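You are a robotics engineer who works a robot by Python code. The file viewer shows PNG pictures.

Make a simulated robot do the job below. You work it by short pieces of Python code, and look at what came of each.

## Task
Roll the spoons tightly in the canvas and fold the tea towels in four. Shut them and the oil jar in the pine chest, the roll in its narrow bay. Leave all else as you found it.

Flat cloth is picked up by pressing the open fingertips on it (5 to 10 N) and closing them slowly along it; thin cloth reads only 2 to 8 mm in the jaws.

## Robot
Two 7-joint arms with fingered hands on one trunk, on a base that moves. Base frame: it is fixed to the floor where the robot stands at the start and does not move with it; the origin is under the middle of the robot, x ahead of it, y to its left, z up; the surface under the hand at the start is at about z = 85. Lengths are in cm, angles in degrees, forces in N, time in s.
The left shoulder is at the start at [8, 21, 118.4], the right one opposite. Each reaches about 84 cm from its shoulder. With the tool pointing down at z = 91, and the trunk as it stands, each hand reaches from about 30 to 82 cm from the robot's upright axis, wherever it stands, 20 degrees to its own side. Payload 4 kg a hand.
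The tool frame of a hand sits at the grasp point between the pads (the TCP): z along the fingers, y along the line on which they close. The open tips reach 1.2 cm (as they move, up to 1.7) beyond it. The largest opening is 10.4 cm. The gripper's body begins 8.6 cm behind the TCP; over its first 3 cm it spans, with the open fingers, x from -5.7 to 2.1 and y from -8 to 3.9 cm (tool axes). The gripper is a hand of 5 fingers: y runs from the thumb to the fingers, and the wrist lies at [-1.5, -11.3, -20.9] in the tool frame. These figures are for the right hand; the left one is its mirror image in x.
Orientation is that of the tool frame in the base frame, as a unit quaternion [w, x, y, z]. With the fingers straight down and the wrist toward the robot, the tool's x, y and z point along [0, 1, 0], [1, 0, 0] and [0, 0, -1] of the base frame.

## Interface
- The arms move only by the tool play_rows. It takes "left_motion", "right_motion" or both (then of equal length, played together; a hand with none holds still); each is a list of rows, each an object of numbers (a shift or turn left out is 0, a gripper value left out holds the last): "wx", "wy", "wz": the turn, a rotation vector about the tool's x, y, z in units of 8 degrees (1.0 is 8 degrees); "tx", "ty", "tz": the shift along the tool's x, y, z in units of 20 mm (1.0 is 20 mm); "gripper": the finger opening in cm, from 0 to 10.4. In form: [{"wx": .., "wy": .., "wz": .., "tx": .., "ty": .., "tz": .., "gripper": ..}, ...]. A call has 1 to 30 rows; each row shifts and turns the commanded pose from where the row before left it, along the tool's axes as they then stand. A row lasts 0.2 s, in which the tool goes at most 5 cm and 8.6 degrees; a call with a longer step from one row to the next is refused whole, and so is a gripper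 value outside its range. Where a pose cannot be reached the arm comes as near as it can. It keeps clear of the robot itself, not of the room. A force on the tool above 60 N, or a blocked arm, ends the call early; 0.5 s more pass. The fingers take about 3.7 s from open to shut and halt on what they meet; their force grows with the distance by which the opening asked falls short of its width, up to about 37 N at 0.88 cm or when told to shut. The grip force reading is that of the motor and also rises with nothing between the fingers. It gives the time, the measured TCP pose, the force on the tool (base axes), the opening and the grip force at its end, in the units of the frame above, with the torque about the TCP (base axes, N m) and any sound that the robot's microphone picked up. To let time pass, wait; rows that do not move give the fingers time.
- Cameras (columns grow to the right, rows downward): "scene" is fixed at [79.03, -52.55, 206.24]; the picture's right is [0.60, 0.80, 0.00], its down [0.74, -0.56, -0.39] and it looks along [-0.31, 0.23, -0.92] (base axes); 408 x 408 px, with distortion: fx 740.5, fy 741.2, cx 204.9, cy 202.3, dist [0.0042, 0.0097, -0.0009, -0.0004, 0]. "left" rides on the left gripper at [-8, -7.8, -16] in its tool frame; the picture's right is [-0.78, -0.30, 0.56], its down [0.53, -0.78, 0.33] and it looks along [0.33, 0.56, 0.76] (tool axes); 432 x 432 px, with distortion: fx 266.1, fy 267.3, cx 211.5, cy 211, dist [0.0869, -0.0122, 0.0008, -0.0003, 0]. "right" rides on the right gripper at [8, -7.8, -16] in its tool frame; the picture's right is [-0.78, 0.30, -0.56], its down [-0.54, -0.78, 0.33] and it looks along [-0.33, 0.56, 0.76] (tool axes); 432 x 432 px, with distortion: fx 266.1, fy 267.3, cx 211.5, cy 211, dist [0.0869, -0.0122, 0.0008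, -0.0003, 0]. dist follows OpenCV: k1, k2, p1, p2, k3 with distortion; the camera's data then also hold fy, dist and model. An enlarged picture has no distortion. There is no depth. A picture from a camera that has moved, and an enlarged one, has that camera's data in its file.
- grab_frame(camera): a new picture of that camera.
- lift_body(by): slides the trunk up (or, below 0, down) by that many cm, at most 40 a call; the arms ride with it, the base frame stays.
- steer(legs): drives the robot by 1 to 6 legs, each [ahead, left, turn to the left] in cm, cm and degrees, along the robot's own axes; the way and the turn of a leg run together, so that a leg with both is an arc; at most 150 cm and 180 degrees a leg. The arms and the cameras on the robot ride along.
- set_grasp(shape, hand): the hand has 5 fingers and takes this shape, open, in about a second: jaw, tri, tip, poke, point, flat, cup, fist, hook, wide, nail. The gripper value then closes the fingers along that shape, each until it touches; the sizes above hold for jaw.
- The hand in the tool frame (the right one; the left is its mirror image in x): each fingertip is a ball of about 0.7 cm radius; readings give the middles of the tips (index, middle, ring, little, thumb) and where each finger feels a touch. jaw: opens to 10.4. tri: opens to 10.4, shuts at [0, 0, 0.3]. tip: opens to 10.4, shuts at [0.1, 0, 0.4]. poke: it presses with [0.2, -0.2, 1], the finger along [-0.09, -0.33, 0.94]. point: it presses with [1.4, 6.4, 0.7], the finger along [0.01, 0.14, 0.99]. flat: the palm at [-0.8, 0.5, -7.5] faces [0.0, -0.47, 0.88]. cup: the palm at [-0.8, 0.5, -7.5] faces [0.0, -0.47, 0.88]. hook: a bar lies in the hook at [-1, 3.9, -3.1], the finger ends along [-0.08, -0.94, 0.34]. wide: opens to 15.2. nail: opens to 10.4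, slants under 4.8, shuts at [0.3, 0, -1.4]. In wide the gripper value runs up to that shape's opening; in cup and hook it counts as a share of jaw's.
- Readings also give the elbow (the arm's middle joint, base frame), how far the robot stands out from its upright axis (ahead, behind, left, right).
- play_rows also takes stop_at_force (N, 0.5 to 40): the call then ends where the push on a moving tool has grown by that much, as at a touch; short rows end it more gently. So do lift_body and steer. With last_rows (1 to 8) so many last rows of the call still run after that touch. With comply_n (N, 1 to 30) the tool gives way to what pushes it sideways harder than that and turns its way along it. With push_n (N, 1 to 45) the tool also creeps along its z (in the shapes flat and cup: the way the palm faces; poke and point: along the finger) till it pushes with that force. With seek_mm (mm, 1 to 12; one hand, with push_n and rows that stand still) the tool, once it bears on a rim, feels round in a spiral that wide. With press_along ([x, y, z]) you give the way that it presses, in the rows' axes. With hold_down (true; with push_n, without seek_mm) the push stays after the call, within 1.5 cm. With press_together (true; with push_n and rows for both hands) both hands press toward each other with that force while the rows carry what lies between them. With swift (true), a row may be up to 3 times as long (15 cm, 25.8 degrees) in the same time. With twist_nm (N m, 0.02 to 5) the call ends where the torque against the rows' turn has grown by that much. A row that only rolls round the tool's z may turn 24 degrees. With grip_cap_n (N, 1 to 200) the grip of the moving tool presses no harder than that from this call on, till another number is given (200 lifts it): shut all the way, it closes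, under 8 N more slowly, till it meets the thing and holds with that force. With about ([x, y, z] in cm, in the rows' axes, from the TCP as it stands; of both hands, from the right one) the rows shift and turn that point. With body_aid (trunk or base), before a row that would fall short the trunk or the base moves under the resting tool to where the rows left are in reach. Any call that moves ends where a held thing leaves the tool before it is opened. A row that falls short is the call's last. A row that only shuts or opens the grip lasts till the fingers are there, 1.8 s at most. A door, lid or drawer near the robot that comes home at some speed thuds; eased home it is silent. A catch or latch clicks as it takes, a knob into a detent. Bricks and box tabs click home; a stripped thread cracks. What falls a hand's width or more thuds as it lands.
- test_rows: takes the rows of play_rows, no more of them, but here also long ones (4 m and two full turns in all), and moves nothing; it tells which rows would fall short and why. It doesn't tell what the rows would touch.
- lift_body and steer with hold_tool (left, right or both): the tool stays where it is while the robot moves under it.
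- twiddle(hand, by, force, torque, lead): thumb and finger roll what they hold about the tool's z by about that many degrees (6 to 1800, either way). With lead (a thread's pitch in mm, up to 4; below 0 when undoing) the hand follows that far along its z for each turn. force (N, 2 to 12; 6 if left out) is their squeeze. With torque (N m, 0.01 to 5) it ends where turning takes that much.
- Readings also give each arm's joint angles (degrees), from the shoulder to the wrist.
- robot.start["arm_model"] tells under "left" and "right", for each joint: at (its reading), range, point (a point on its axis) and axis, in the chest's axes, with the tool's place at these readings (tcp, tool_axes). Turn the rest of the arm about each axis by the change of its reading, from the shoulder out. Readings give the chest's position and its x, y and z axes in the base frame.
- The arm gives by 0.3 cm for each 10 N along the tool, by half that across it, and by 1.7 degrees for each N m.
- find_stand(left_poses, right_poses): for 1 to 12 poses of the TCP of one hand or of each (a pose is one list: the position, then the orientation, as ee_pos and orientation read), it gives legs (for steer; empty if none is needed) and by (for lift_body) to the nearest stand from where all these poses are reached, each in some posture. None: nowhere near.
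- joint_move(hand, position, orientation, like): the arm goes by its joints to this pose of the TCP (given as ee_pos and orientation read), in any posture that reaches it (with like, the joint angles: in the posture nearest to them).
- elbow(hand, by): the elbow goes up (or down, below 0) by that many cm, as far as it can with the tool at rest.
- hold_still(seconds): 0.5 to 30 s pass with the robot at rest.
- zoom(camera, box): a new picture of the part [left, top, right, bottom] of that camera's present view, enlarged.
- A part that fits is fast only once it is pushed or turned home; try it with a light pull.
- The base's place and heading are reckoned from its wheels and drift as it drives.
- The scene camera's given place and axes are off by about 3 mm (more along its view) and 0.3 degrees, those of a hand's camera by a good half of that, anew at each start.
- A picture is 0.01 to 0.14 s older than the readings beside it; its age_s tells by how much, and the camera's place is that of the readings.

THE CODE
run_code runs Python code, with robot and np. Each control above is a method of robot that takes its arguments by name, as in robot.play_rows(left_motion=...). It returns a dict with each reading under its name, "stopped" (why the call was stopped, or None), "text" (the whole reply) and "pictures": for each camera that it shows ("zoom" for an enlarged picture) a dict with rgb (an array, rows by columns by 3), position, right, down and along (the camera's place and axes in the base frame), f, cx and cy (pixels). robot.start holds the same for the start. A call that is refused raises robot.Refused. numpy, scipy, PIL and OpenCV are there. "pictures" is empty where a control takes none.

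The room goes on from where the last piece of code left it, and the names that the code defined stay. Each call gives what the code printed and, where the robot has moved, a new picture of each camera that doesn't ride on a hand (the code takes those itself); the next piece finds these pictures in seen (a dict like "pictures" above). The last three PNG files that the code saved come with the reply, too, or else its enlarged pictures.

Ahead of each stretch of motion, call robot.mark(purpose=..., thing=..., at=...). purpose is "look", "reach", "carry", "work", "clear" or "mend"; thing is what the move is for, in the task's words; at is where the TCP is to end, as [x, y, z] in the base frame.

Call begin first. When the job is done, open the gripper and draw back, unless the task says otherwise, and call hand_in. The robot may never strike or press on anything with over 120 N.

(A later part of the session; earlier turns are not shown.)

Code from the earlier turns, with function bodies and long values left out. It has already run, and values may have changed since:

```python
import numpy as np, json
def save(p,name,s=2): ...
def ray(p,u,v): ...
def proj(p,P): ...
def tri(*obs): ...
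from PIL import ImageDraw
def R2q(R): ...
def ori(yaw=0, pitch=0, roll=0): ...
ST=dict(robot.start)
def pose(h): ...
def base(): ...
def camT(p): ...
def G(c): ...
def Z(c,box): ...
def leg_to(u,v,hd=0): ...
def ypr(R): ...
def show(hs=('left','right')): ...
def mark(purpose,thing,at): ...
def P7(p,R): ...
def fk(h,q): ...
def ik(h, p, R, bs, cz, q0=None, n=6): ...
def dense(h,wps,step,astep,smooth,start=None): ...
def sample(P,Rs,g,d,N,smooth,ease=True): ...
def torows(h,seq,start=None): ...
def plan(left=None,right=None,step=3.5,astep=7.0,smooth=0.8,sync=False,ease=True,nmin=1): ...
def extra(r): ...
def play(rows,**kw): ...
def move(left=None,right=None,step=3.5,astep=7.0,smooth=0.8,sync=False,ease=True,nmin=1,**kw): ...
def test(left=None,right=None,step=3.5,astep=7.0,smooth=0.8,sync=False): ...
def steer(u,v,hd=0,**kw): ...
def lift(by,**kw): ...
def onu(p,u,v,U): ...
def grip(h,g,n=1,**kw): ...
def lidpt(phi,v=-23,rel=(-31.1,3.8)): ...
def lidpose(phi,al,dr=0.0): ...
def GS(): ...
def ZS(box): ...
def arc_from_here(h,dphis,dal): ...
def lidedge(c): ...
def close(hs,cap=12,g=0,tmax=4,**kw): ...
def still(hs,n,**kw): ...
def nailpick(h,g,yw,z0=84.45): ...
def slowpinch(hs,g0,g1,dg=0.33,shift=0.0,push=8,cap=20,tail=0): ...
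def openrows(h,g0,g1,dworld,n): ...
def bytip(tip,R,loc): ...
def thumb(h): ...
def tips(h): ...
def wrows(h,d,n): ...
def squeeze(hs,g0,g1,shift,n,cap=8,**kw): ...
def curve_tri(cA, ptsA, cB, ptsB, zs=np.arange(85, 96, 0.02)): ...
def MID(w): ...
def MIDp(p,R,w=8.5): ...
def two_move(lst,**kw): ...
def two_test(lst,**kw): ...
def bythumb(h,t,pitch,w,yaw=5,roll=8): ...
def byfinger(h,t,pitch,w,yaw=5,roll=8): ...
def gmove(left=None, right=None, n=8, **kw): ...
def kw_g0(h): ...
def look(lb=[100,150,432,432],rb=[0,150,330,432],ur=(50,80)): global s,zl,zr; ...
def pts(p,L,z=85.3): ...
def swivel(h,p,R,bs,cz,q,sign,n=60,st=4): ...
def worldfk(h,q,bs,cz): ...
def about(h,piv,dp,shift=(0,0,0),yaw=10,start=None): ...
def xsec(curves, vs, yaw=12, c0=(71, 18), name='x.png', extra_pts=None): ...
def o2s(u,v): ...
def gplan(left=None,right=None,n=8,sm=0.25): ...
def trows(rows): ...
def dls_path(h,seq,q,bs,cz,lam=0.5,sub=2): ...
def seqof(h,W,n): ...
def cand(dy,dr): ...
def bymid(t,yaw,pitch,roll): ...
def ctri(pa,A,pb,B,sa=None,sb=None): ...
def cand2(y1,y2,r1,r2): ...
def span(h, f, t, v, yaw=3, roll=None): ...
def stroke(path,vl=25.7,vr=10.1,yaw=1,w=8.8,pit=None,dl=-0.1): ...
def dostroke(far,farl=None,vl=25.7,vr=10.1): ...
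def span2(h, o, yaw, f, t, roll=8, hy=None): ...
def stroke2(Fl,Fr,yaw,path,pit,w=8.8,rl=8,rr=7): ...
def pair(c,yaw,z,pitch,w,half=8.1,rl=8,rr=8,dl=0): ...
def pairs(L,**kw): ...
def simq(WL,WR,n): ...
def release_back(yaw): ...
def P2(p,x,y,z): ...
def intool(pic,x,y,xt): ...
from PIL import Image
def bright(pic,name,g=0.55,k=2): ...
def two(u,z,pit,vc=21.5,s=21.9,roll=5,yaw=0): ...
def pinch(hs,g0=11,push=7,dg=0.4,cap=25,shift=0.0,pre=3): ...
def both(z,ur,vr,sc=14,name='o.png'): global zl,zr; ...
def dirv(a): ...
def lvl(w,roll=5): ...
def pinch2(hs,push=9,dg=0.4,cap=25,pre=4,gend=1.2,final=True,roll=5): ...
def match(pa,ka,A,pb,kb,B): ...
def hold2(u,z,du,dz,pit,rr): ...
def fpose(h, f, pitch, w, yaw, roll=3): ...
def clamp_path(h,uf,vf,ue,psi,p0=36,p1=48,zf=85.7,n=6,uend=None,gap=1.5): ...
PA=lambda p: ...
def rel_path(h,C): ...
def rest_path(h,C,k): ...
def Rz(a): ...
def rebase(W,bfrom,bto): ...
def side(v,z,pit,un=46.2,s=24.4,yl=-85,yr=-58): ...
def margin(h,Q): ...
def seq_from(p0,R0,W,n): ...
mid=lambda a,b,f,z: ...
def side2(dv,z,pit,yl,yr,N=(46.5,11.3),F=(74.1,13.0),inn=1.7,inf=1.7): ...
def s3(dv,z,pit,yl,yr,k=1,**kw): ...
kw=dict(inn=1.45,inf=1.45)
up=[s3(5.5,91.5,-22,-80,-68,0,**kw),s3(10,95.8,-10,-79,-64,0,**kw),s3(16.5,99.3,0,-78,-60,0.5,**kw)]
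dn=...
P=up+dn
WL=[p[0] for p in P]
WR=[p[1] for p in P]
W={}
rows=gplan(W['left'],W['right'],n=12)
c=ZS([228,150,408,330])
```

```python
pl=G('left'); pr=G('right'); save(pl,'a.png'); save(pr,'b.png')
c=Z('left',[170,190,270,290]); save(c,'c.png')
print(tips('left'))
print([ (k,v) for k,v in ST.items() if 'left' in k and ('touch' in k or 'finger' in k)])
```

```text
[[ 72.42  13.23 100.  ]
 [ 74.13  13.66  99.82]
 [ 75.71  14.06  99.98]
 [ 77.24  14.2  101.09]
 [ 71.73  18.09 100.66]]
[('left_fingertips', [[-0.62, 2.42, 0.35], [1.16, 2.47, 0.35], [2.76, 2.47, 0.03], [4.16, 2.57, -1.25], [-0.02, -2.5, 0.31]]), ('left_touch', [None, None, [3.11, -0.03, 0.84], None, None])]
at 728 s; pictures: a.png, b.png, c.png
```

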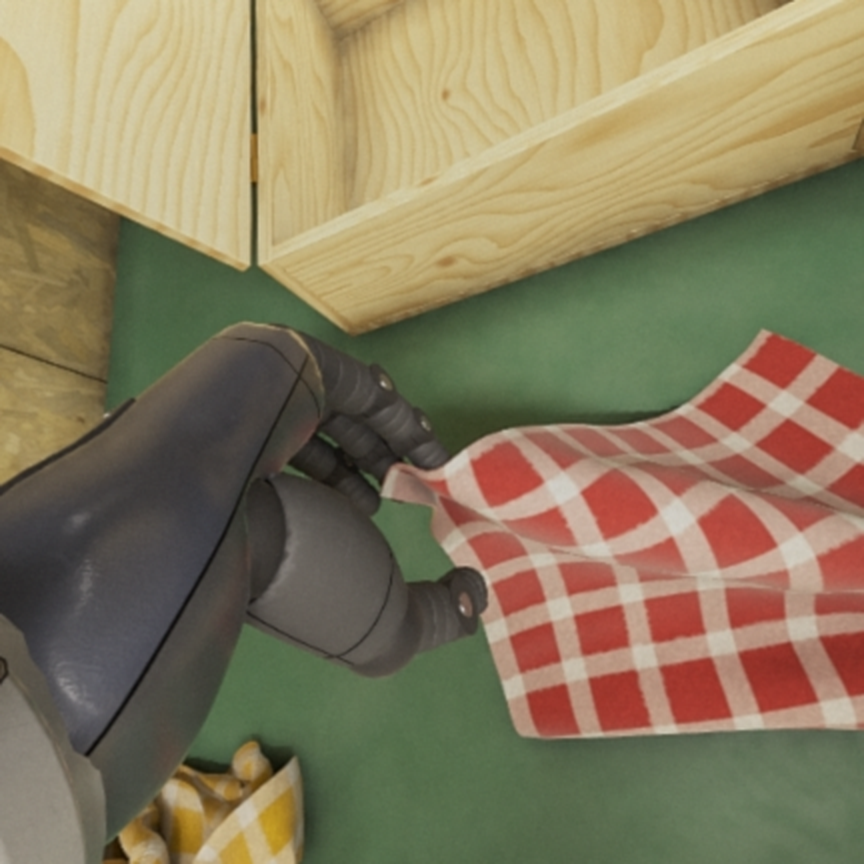

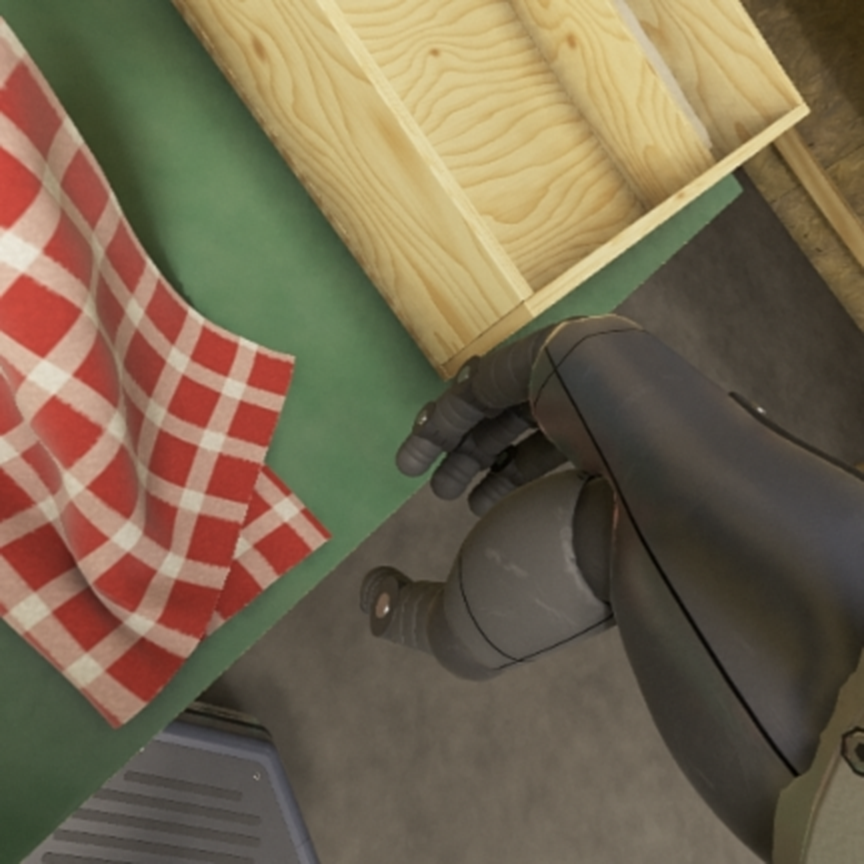

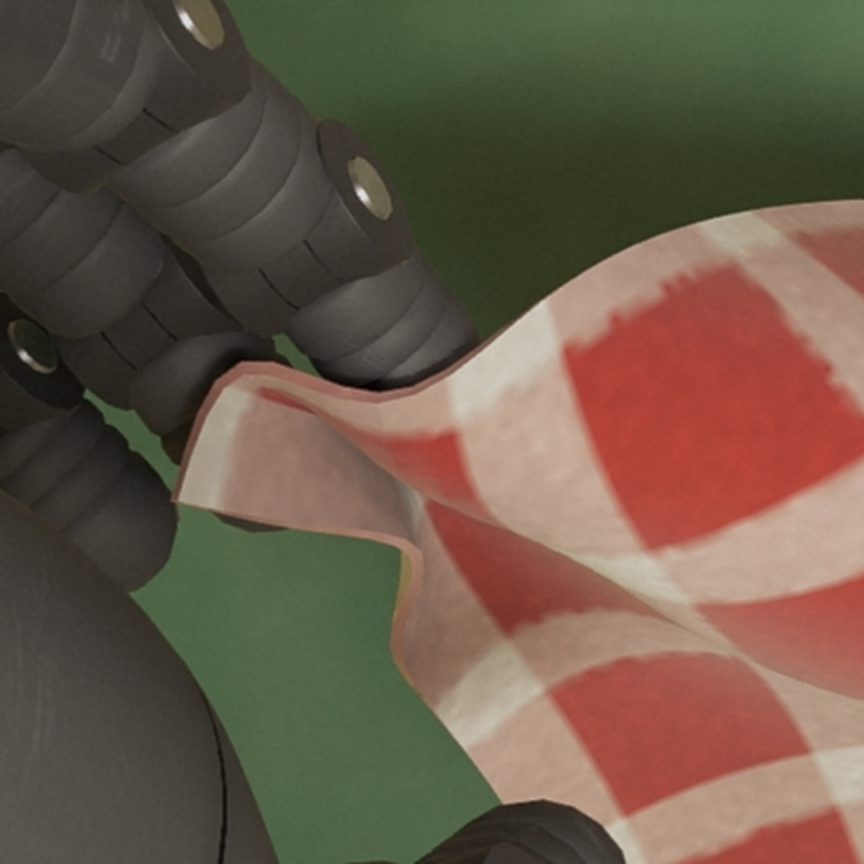

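```python
WL=[(np.array([69,16,112.]),ori(-72,8,-6)),(np.array([63,16,127.]),ori(-70,25,-6))]
WR=[(np.array([46,11,103.]),ori(-58,0,35)),(np.array([47,9,104.]),ori(-52,5,68))]
simq(WL,WR,16)
rows=plan(WL,WR,step=3,sync=True); print(len(rows['left_motion']),trows(rows))
```

```text
left
[[ 77.  86. -89. 105.  76. -48.  23.]
 [ 82.  95. -69. 122.  73. -51.  43.]]
right
[[ 23.  20. -58. 109.  17. -70.  53.]
 [ 38.  10. -54.  94.  68. -48.  11.]]
11 True
at 728 s; pictures: scene
```

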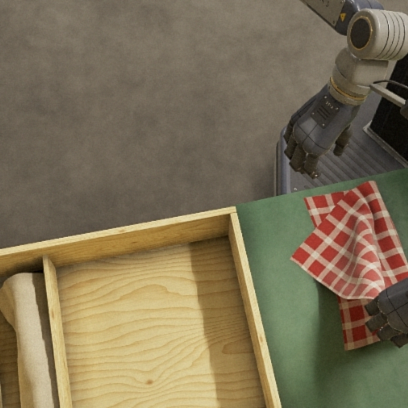

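```python
mark('mend','red tea towel: retake the corners',WL[-1][0])
close('left',15,0,0)
show(['left'])
save(Z('left',[170,200,270,300]),'c.png')
rows=plan(WL,WR,step=3,sync=True)
play(rows)
robot.hold_still(seconds=0.6)
show(['left','right'])
pl=G('left'); pr=G('right'); save(pl,'a.png'); save(pr,'b.png')
```

```text
| left joints allow a turn about the tool's z of: [100.0, -160.0] / stops so far: 1, the hardest at 65 N
left p [ 72.37  15.51 100.58] ypr [-75.   -8.   -5.7] F [0.4 1.6 0.8] w 0.0 gf 14.3 elb [ 71.  54. 127.] J [65.7, 79.9, -97.4, 84.7, 82.1, -52.3, 8.1]
base [ 19.31  46.81 -60.82] chest z 131.73 t 730.9 stopped None
  | left joints allow a turn about the tool's z of: [150.0, -20.0] / right joints allow a turn about the tool's z of: [170.0, -160.0] / stops so far: 1, the hardest at 65 N
left p [ 63.07  15.87 127.04] ypr [-69.9  24.8  -6.3] F [-2.3  1.6  1. ] w 0.0 gf 14.9 elb [ 69.  63. 134.] J [82.9, 95.0, -67.7, 122.4, 74.1, -51.5, 42.2]
right p [ 47.     8.98 103.97] ypr [-51.9   4.9  68.1] F [-3.3  1.4 -1.1] w 3.47 gf 0.1 elb [  3.  26. 102.] J [37.3, 9.9, -53.4, 95.0, 68.0, -48.4, 11.3]
base [ 19.31  46.81 -60.82] chest z 131.59 t 733.7 stopped None
at 735 s; pictures: scene, c.png, a.png, b.png
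```

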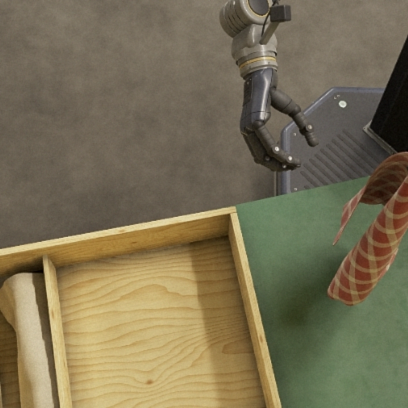

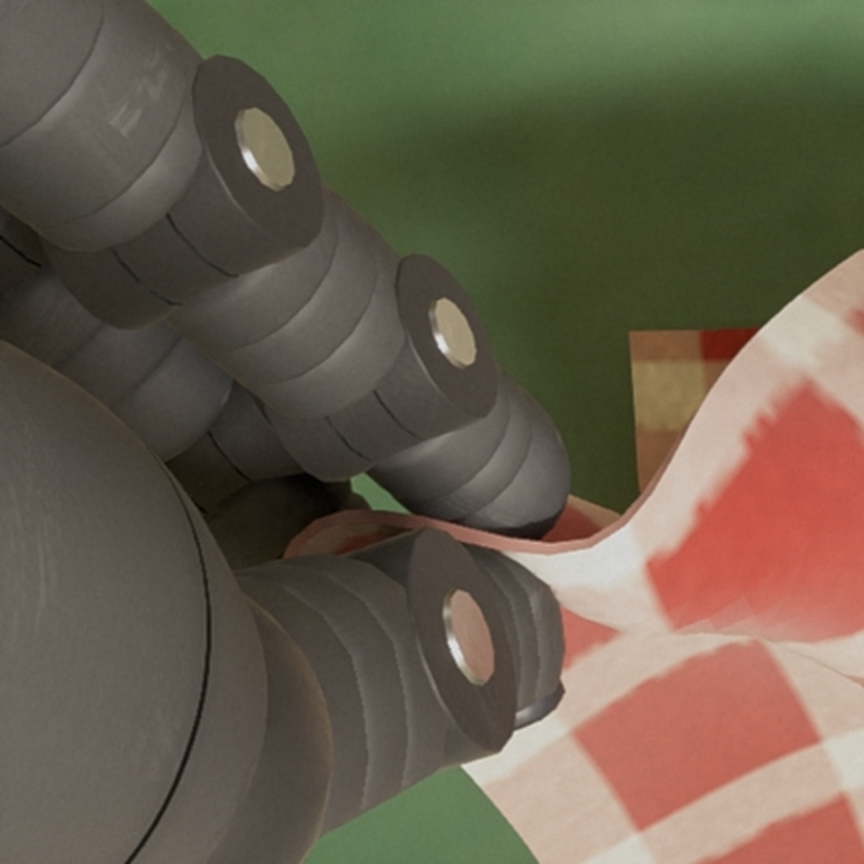

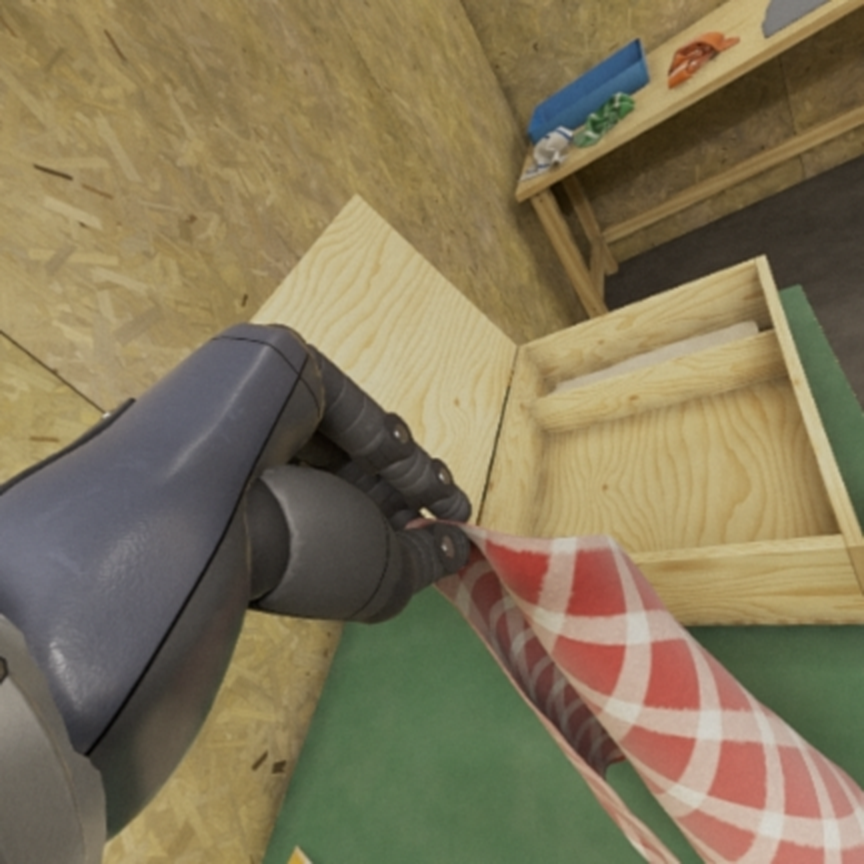

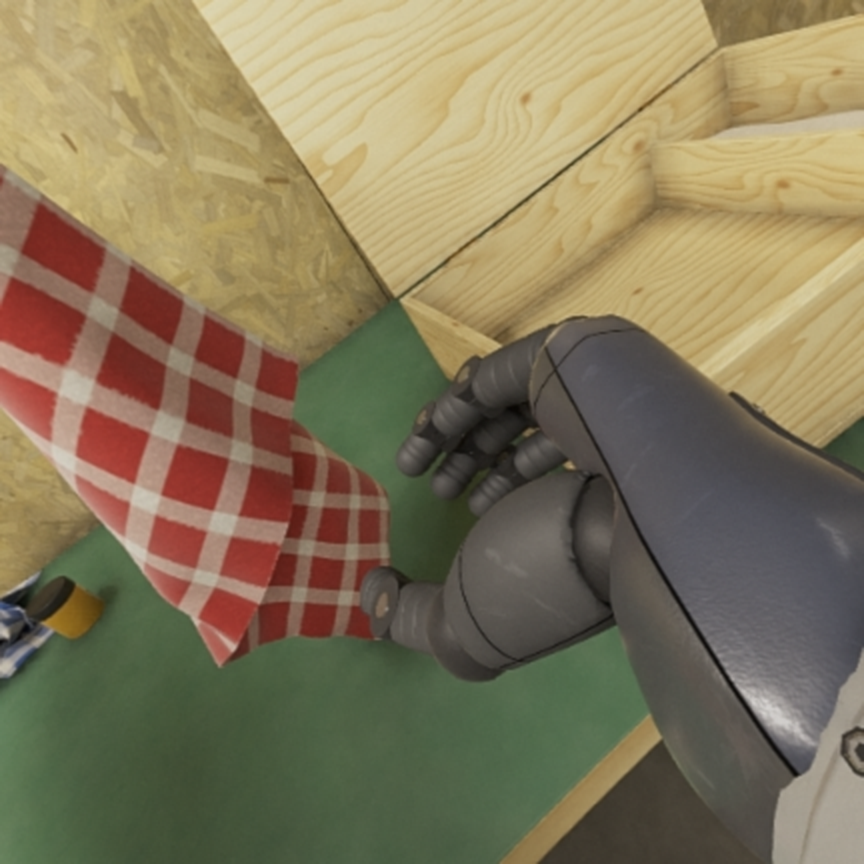

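```python
a=ZS([248,150,408,310]); save(a,'a.png')
b=Z('right',[0,120,230,350]); save(b,'b.png')
c=Z('left',[200,200,432,432]); save(c,'c.png')
```

```text
at 739 s; pictures: a.png, b.png, c.png
```

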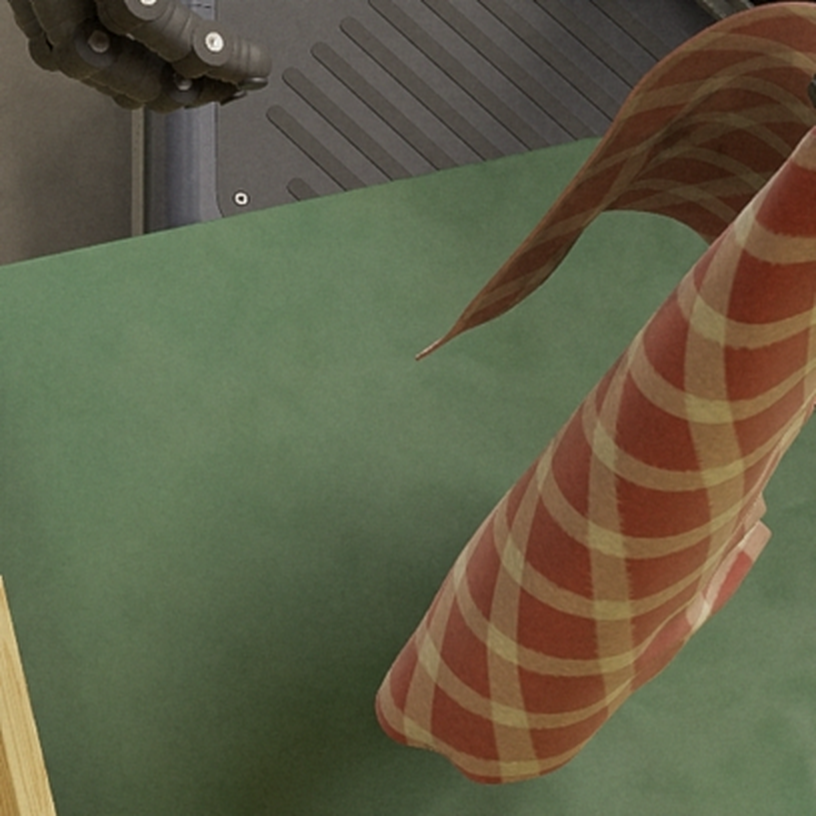

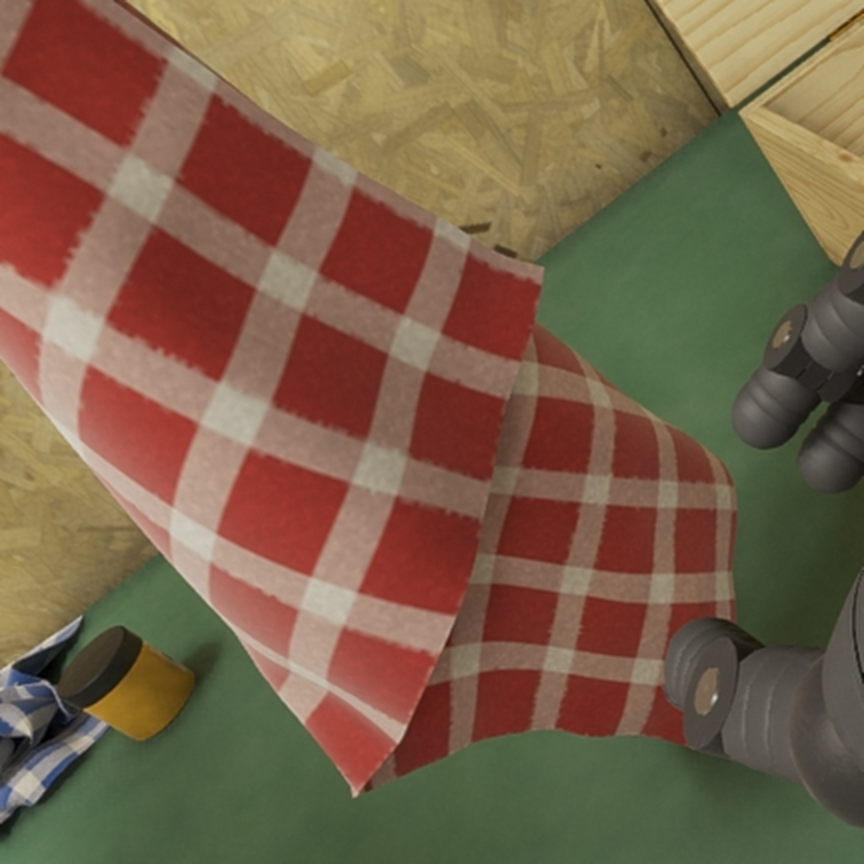

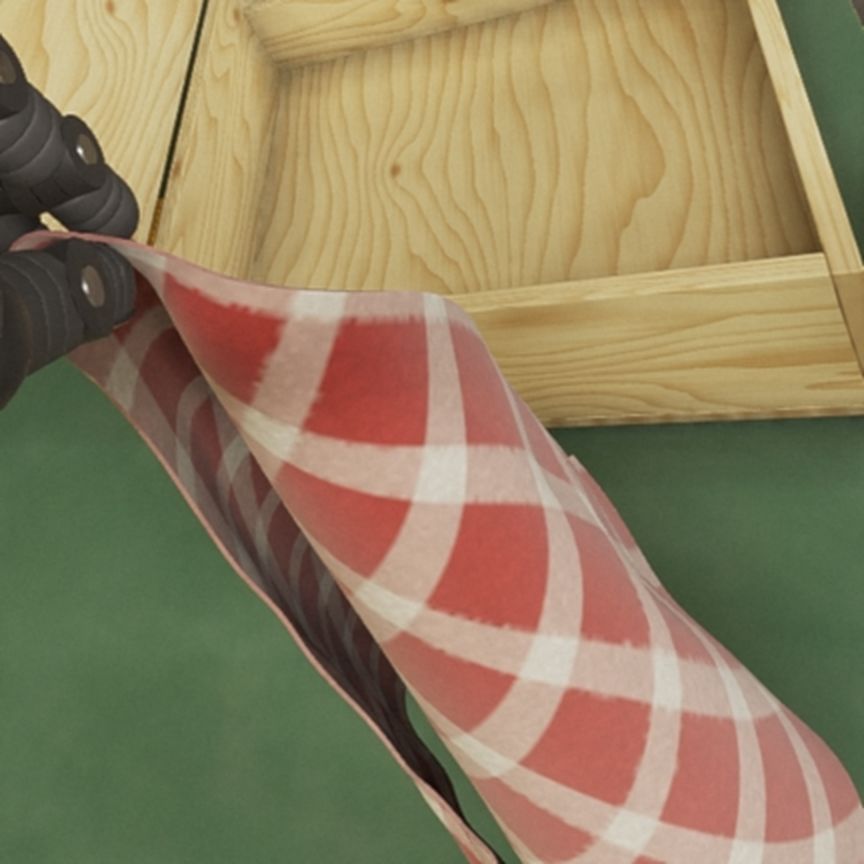

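```python
C=tri((a,417/2,358/2),(b,543/2,268/2)); print(C)
# edges: cast right-cam rays onto the plane seen edge-on by the scene camera
def onplane(p,x,y,P0,n):
    d=ray(p,x,y); d=np.array(d).reshape(-1)[-3:]
    return p['position']+d*((P0-p['position'])@n)/(d@n)
C=np.array(C[0]) if isinstance(C,tuple) else C
for (x,y) in [(455,228),(335,158),(190,60),(520,380),(485,500),(445,635),(405,738)]:
    d=np.array(ray(b,x/2,y/2)).reshape(-1)[-3:]
    print((x,y),[ (proj(a,np.array([b['position']+d*t]))[0]*2).round(0).tolist()+(b['position']+d*t).round(1).tolist() for t in (22,24,26,28)])
a2=ZS([248,150,408,310]); save(a2,'a.png')
```

```text
(array([ 59.64,   9.33, 106.  ]), [0.2, 0.2])
(455, 228) [[384.0, 93.0, 53.2, 9.9, 110.3], [405.0, 161.0, 55.1, 10.0, 109.7], [425.0, 229.0, 57.1, 10.1, 109.1], [446.0, 298.0, 59.0, 10.2, 108.6]]
(335, 158) [[433.0, 66.0, 53.8, 10.7, 112.7], [458.0, 133.0, 55.7, 10.9, 112.3], [484.0, 201.0, 57.7, 11.1, 111.9], [510.0, 269.0, 59.6, 11.3, 111.6]]
(190, 60) [[478.0, 24.0, 54.0, 11.5, 115.5], [509.0, 89.0, 56.0, 11.7, 115.3], [540.0, 154.0, 58.0, 12.0, 115.2], [572.0, 221.0, 60.0, 12.2, 115.1]]
(520, 380) [[390.0, 92.0, 52.0, 10.9, 107.4], [410.0, 158.0, 53.8, 11.1, 106.5], [430.0, 224.0, 55.6, 11.3, 105.6], [451.0, 289.0, 57.4, 11.5, 104.8]]
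(485, 500) [[442.0, 66.0, 51.1, 12.9, 106.2], [467.0, 129.0, 52.8, 13.3, 105.2], [491.0, 191.0, 54.5, 13.7, 104.3], [515.0, 253.0, 56.2, 14.1, 103.3]]
(445, 635) [[492.0, 29.0, 49.8, 15.1, 105.1], [521.0, 87.0, 51.4, 15.7, 104.1], [549.0, 145.0, 53.0, 16.2, 103.0], [577.0, 203.0, 54.6, 16.8, 102.0]]
(405, 738) [[529.0, -4.0, 48.7, 16.6, 104.6], [560.0, 51.0, 50.2, 17.4, 103.5], [591.0, 105.0, 51.7, 18.1, 102.4], [622.0, 159.0, 53.2, 18.8, 101.3]]
at 739 s; pictures: a.png
```

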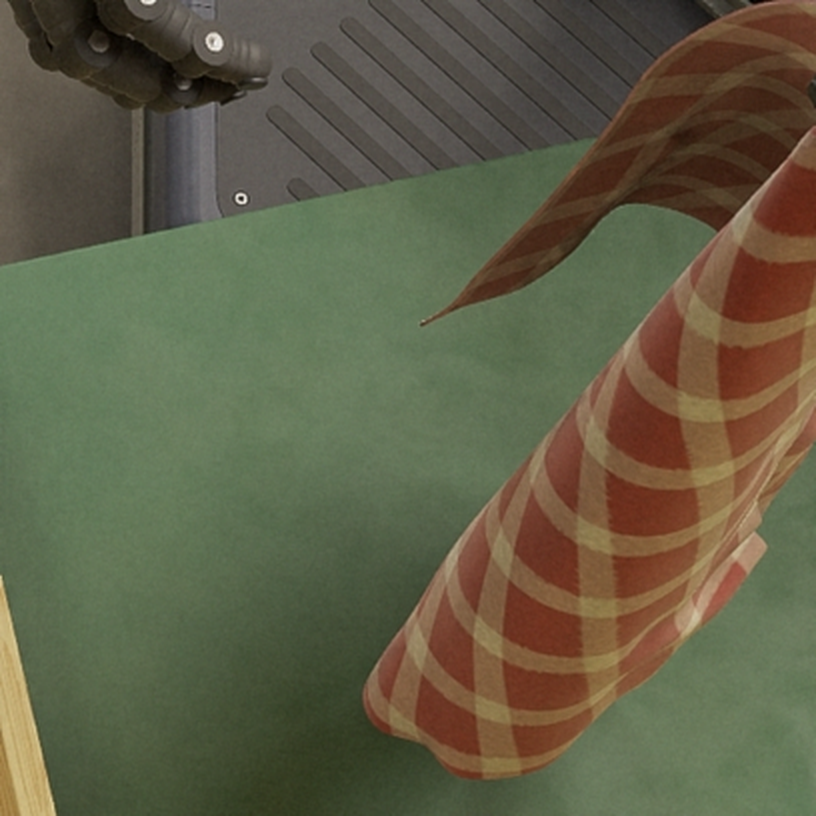

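```python
pL=np.array([66.5,14,127.])
Cp=pL+Rz(-60)@np.array([-3.8,-6.6,-21]); print(Cp)
Rr=ori(-25,0,65); print(Rr.T.round(2))
stage=Cp-Rr[:,2]*5.0+Rr[:,0]*1.5
WL=[(pL,ori(-130,18,-6))]; WR=[(stage,Rr)]
print(stage)
simq(WL,WR,12)
rows=plan(WL,WR,step=3,astep=5.5,sync=True); print(len(rows['left_motion']))
if trows(rows):
    mark('mend','red tea towel: retake the near corner',stage)
    play(rows); robot.hold_still(seconds=0.8)
show(['left','right'])
a=ZS([248,150,408,310]); save(a,'a.png')
b=Z('right',[60,130,290,360]); save(b,'b.png')
```

```text
[ 58.88  13.99 106.  ]
[[ 0.18  0.38  0.91]
 [ 0.91 -0.42  0.  ]
 [ 0.38  0.82 -0.42]]
[ 57.24  10.46 109.47]
left
[[ 57.  88. -61.  67. 126. -89. -50.]]
right
[[  7.  49. -49.  63.  95. -57.   9.]]
12
  | left joints allow a turn about the tool's z of: [40.0, -50.0] / right joints allow a turn about the tool's z of: [110.0, -60.0] / stops so far: 1, the hardest at 65 N
left p [ 66.49  14.04 126.97] ypr [-130.    18.    -5.8] F [-0.   2.5  1.3] w 0.0 gf 15.2 elb [ 71.  50. 129.] J [58.4, 86.9, -59.3, 69.1, 124.6, -89.3, -49.1]
right p [ 57.25  10.33 109.39] ypr [-25.2   0.2  65. ] F [-2.7  2.2 -3.7] w 3.47 gf 0.0 elb [ 11.   9. 111.] J [7.7, 48.5, -49.5, 64.1, 95.1, -56.6, 8.9]
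base [ 19.31  46.81 -60.82] chest z 131.78 t 742.8 stopped None
at 744 s; pictures: scene, a.png, b.png
```

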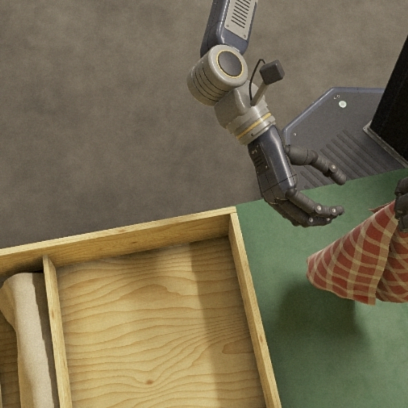

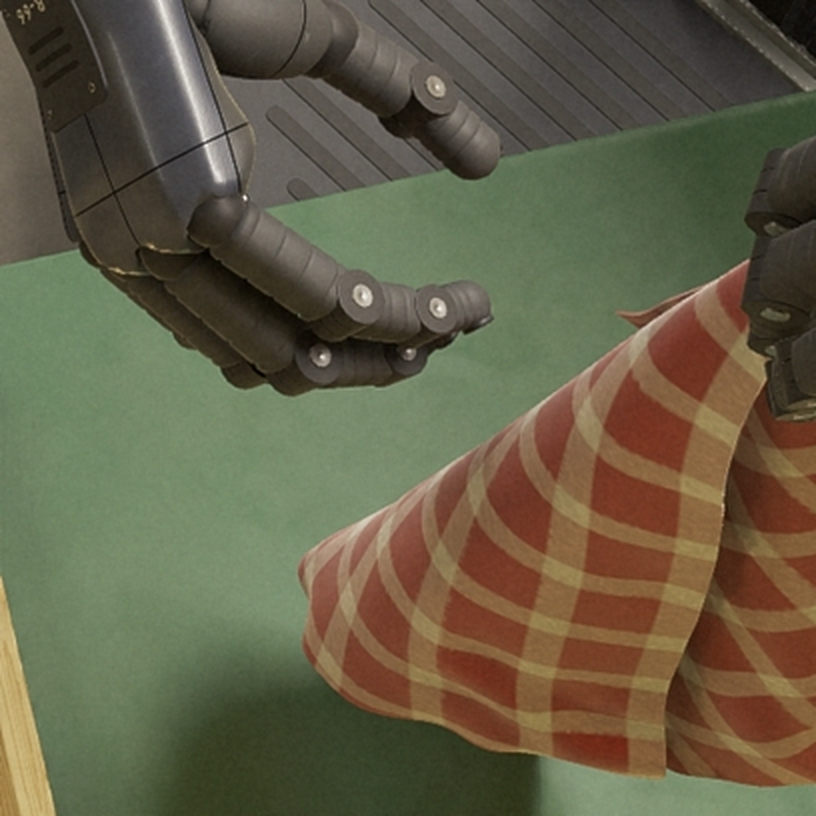

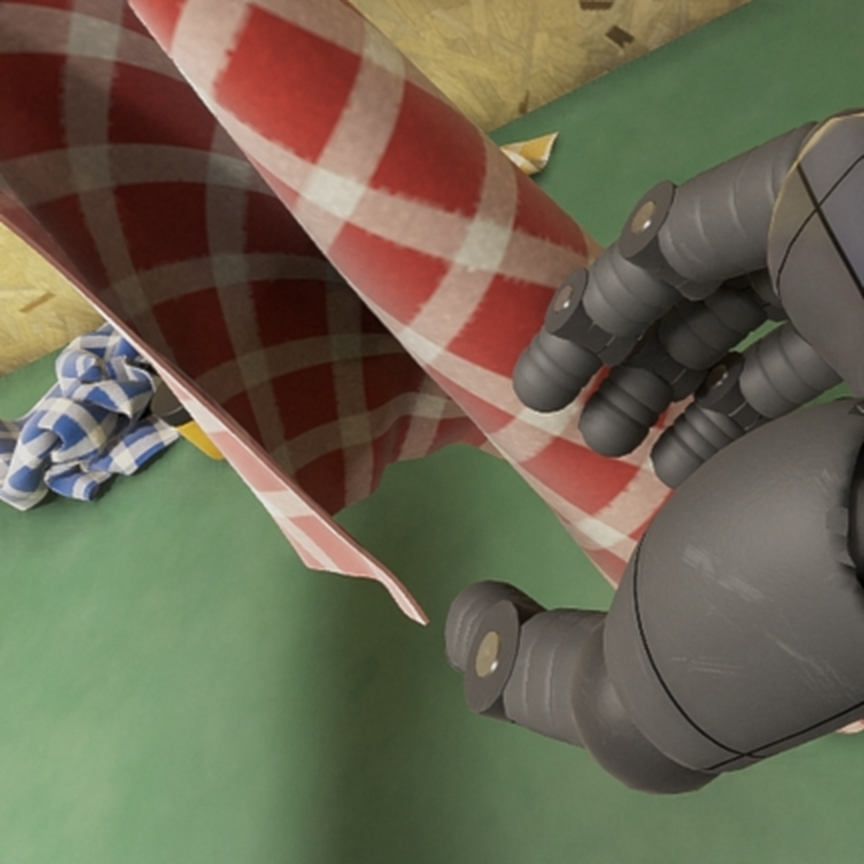

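```python
X,e=tri((a,617/2,314/2),(b,428/2,624/2)); print(X,e)
p,R=pose('right'); print('tool',(R.T@(X-p)).round(2))
a=ZS([340,180,408,248]); save(a,'a.png')
b=Z('right',[60,130,290,360]); save(b,'b.png')
c=G('left'); save(c,'c.png')
```

```text
[ 59.14  16.07 104.57] [0.09, 0.09]
tool [-1.83 -0.75  7.47]
at 746 s; pictures: a.png, b.png, c.png
```

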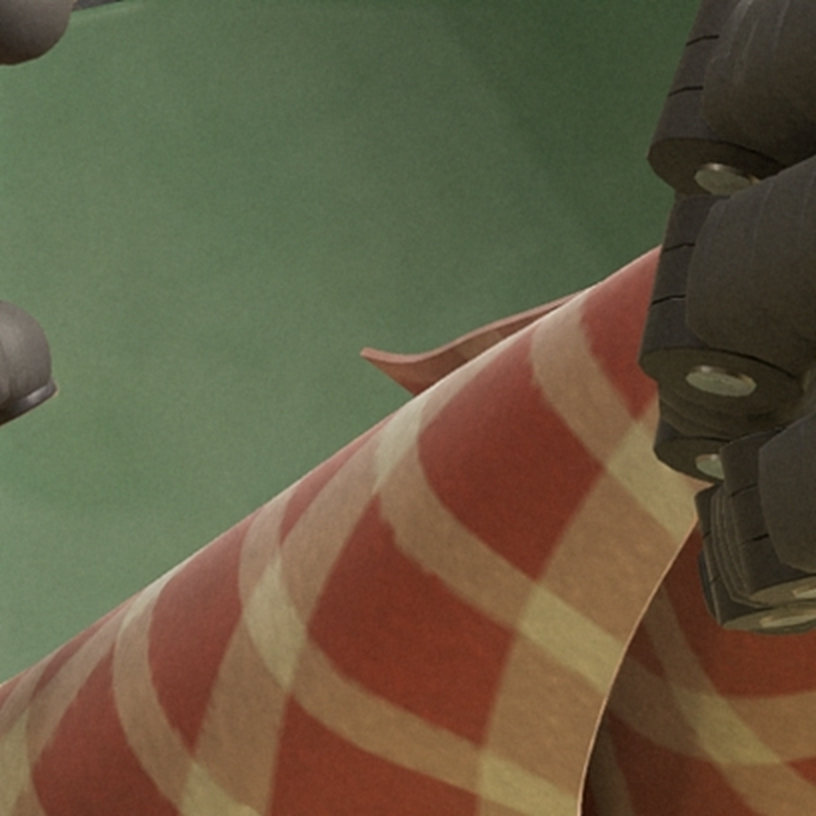

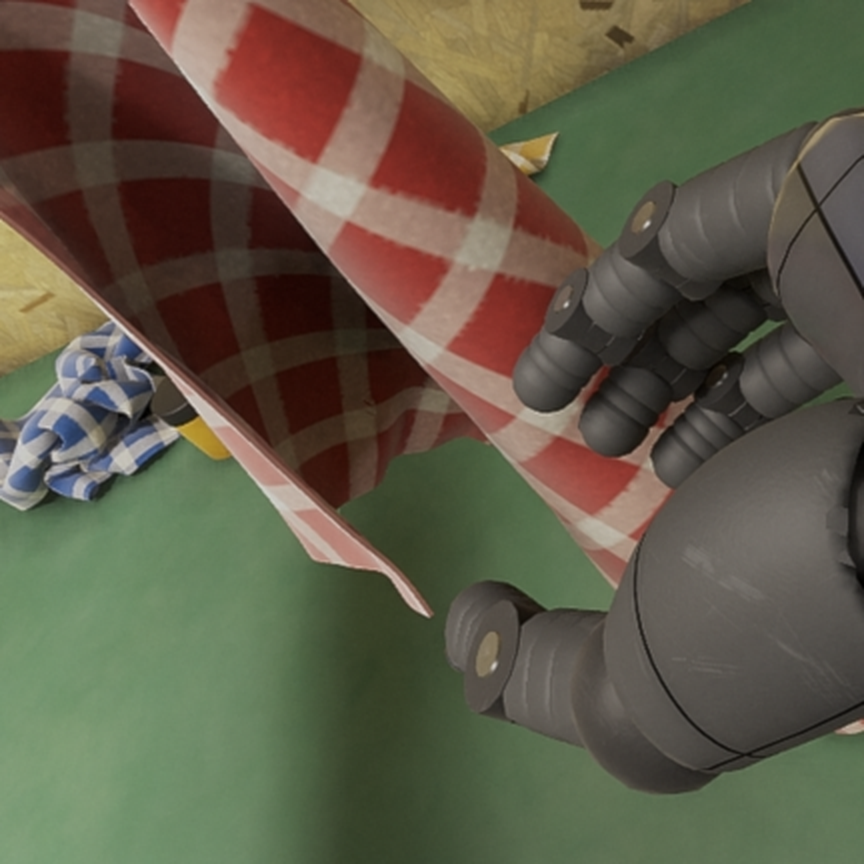

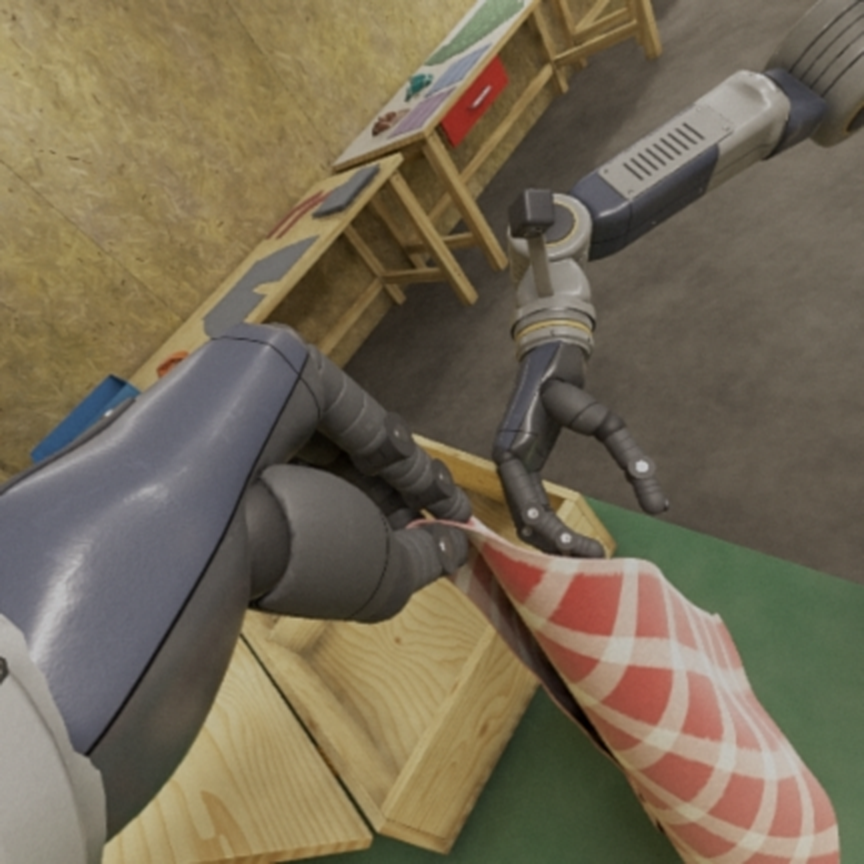

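```python
tgt=p+R@np.array([-0.2,-0.3,9.0])
mark('mend','red tea towel: retake the near corner',tgt)
mid=p+R@np.array([-0.2,-0.9,5.5])
rows=gplan(None,[(mid,ori(-28,0,65),3.2),(tgt,ori(-32,0,65),2.8)],n=6)
if trows(rows): play(rows)
show(['right'])
b=Z('right',[130,180,290,340]); save(b,'b.png')
a=ZS([320,170,408,258]); save(a,'a.png')
```

```text
| right joints allow a turn about the tool's z of: [120.0, -80.0] / stops so far: 1, the hardest at 65 N
right p [ 60.42  17.72 105.41] ypr [-31.6  -0.3  65.1] F [-4.5  0.  -2.5] w 2.8 gf 0.0 elb [ 11.  13. 108.] J [3.3, 39.4, -54.7, 72.5, 80.3, -40.8, 21.9]
base [ 19.31  46.81 -60.82] chest z 131.78 t 748.2 stopped None
at 749 s; pictures: scene, b.png, a.png
```

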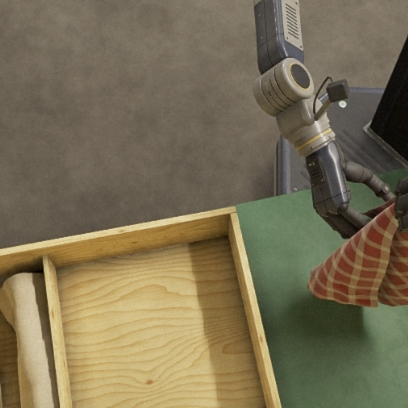

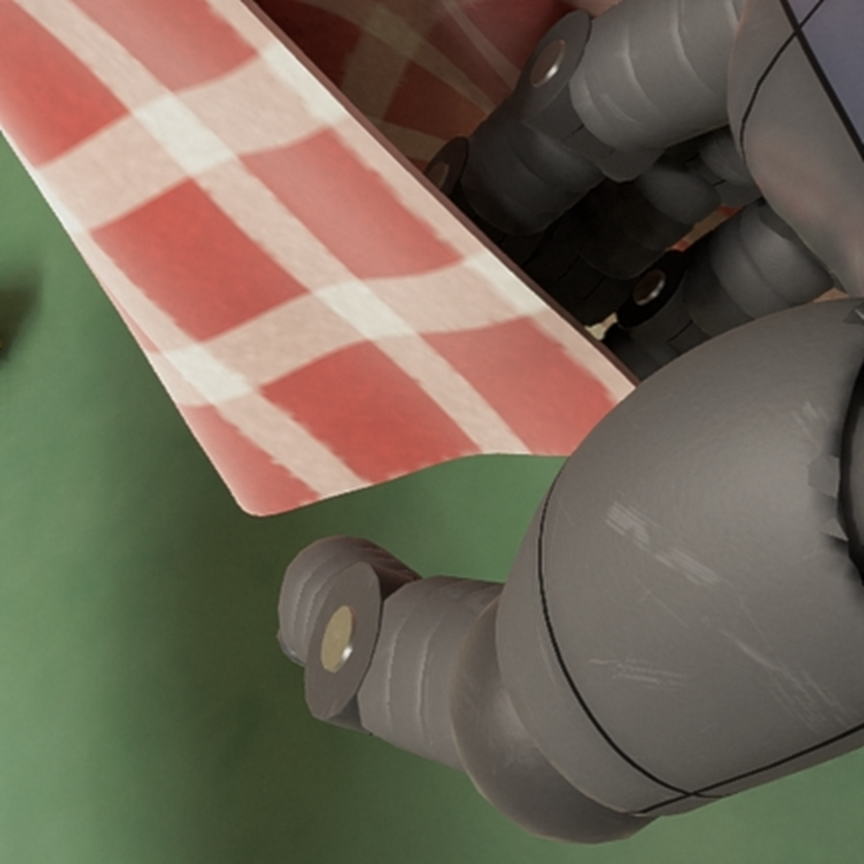

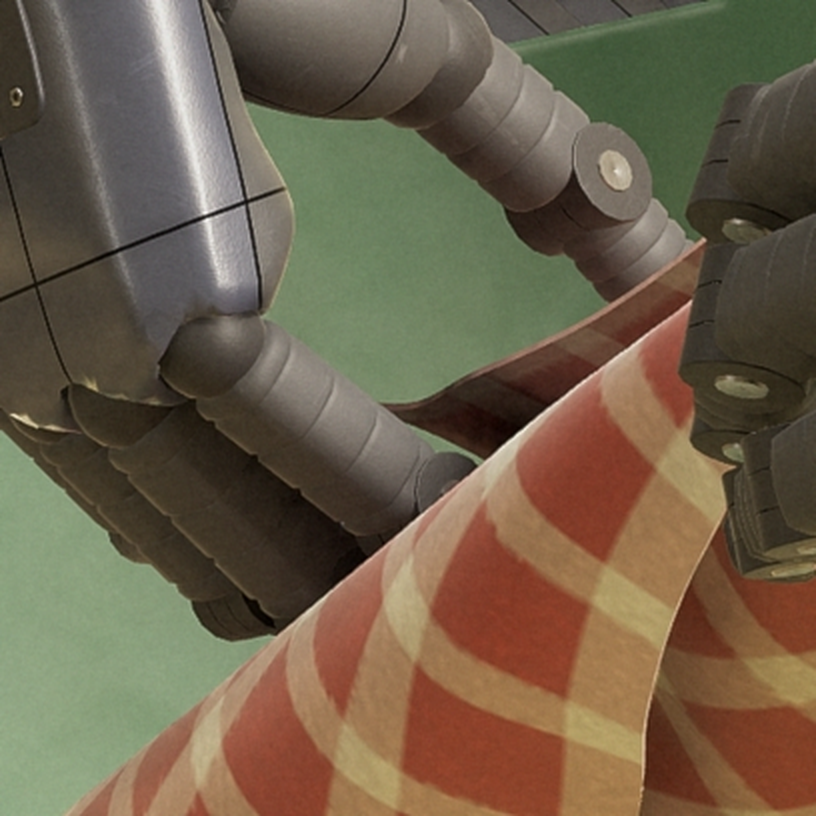

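```python
p,R=pose('right')
b=Z('right',[130,180,290,340])
def drawpts(pic,pts,name):
    im=Image.fromarray(pic['rgb']).resize((pic['rgb'].shape[1]*2,pic['rgb'].shape[0]*2),Image.BICUBIC); d=ImageDraw.Draw(im)
    uv=proj(pic,np.array(pts))*2+0.5
    for i,(x,y) in enumerate(uv): d.ellipse([x-4,y-4,x+4,y+4],outline=(0,255,255),width=2); d.text((x+6,y-6),str(i),fill=(255,255,0))
    im.save(name)
drawpts(b,[p+R@np.array(t) for t in ([0,0,0.3],[0,0.6,0.3],[0,1.2,0.3])],'b.png')
for y0 in (0,0.6,1.2):
    print(y0,[ (R.T@(onplane(b,x/2,y/2,p+R[:,1]*y0,R[:,1])-p)).round(1)[[0,2]].tolist() for x,y in [(500,452),(370,305),(505,285),(195,145),(340,492)]])
```

```text
0 [[-0.5, -1.3], [2.5, -2.6], [1.9, -4.5], [5.3, -3.5], [-0.3, 2.4]]
0.6 [[-1.2, -0.1], [2.0, -1.6], [1.4, -3.6], [5.0, -2.5], [-1.0, 3.8]]
1.2 [[-1.9, 1.0], [1.6, -0.6], [0.9, -2.7], [4.8, -1.5], [-1.6, 5.3]]
at 749 s; pictures: b.png
```

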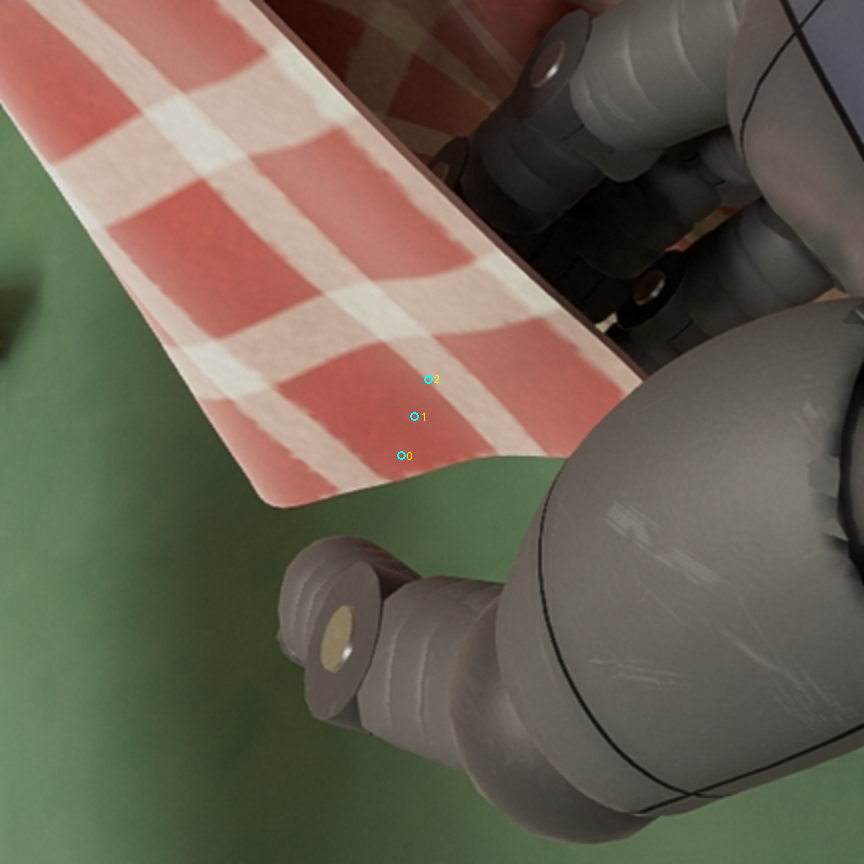

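```python
tgt=p+R@np.array([0.3,0.3,-2.0])
rows=gplan(None,[(tgt,R,2.4)],n=3); play(rows)
p,R=pose('right')
b=Z('right',[130,180,290,340])
drawpts(b,[p+R@np.array(t) for t in ([0,0,0.3],[0,0.6,0.3],[0,1.2,0.3])],'b.png')
a=ZS([320,170,408,258]); drawpts(a,[p+R@np.array(t) for t in ([0,0,0.3],[0,0.6,0.3],[0,1.2,0.3])],'a.png')
```

```text
| right joints allow a turn about the tool's z of: [120.0, -80.0] / stops so far: 1, the hardest at 65 N
at 751 s; pictures: scene, b.png, a.png
```

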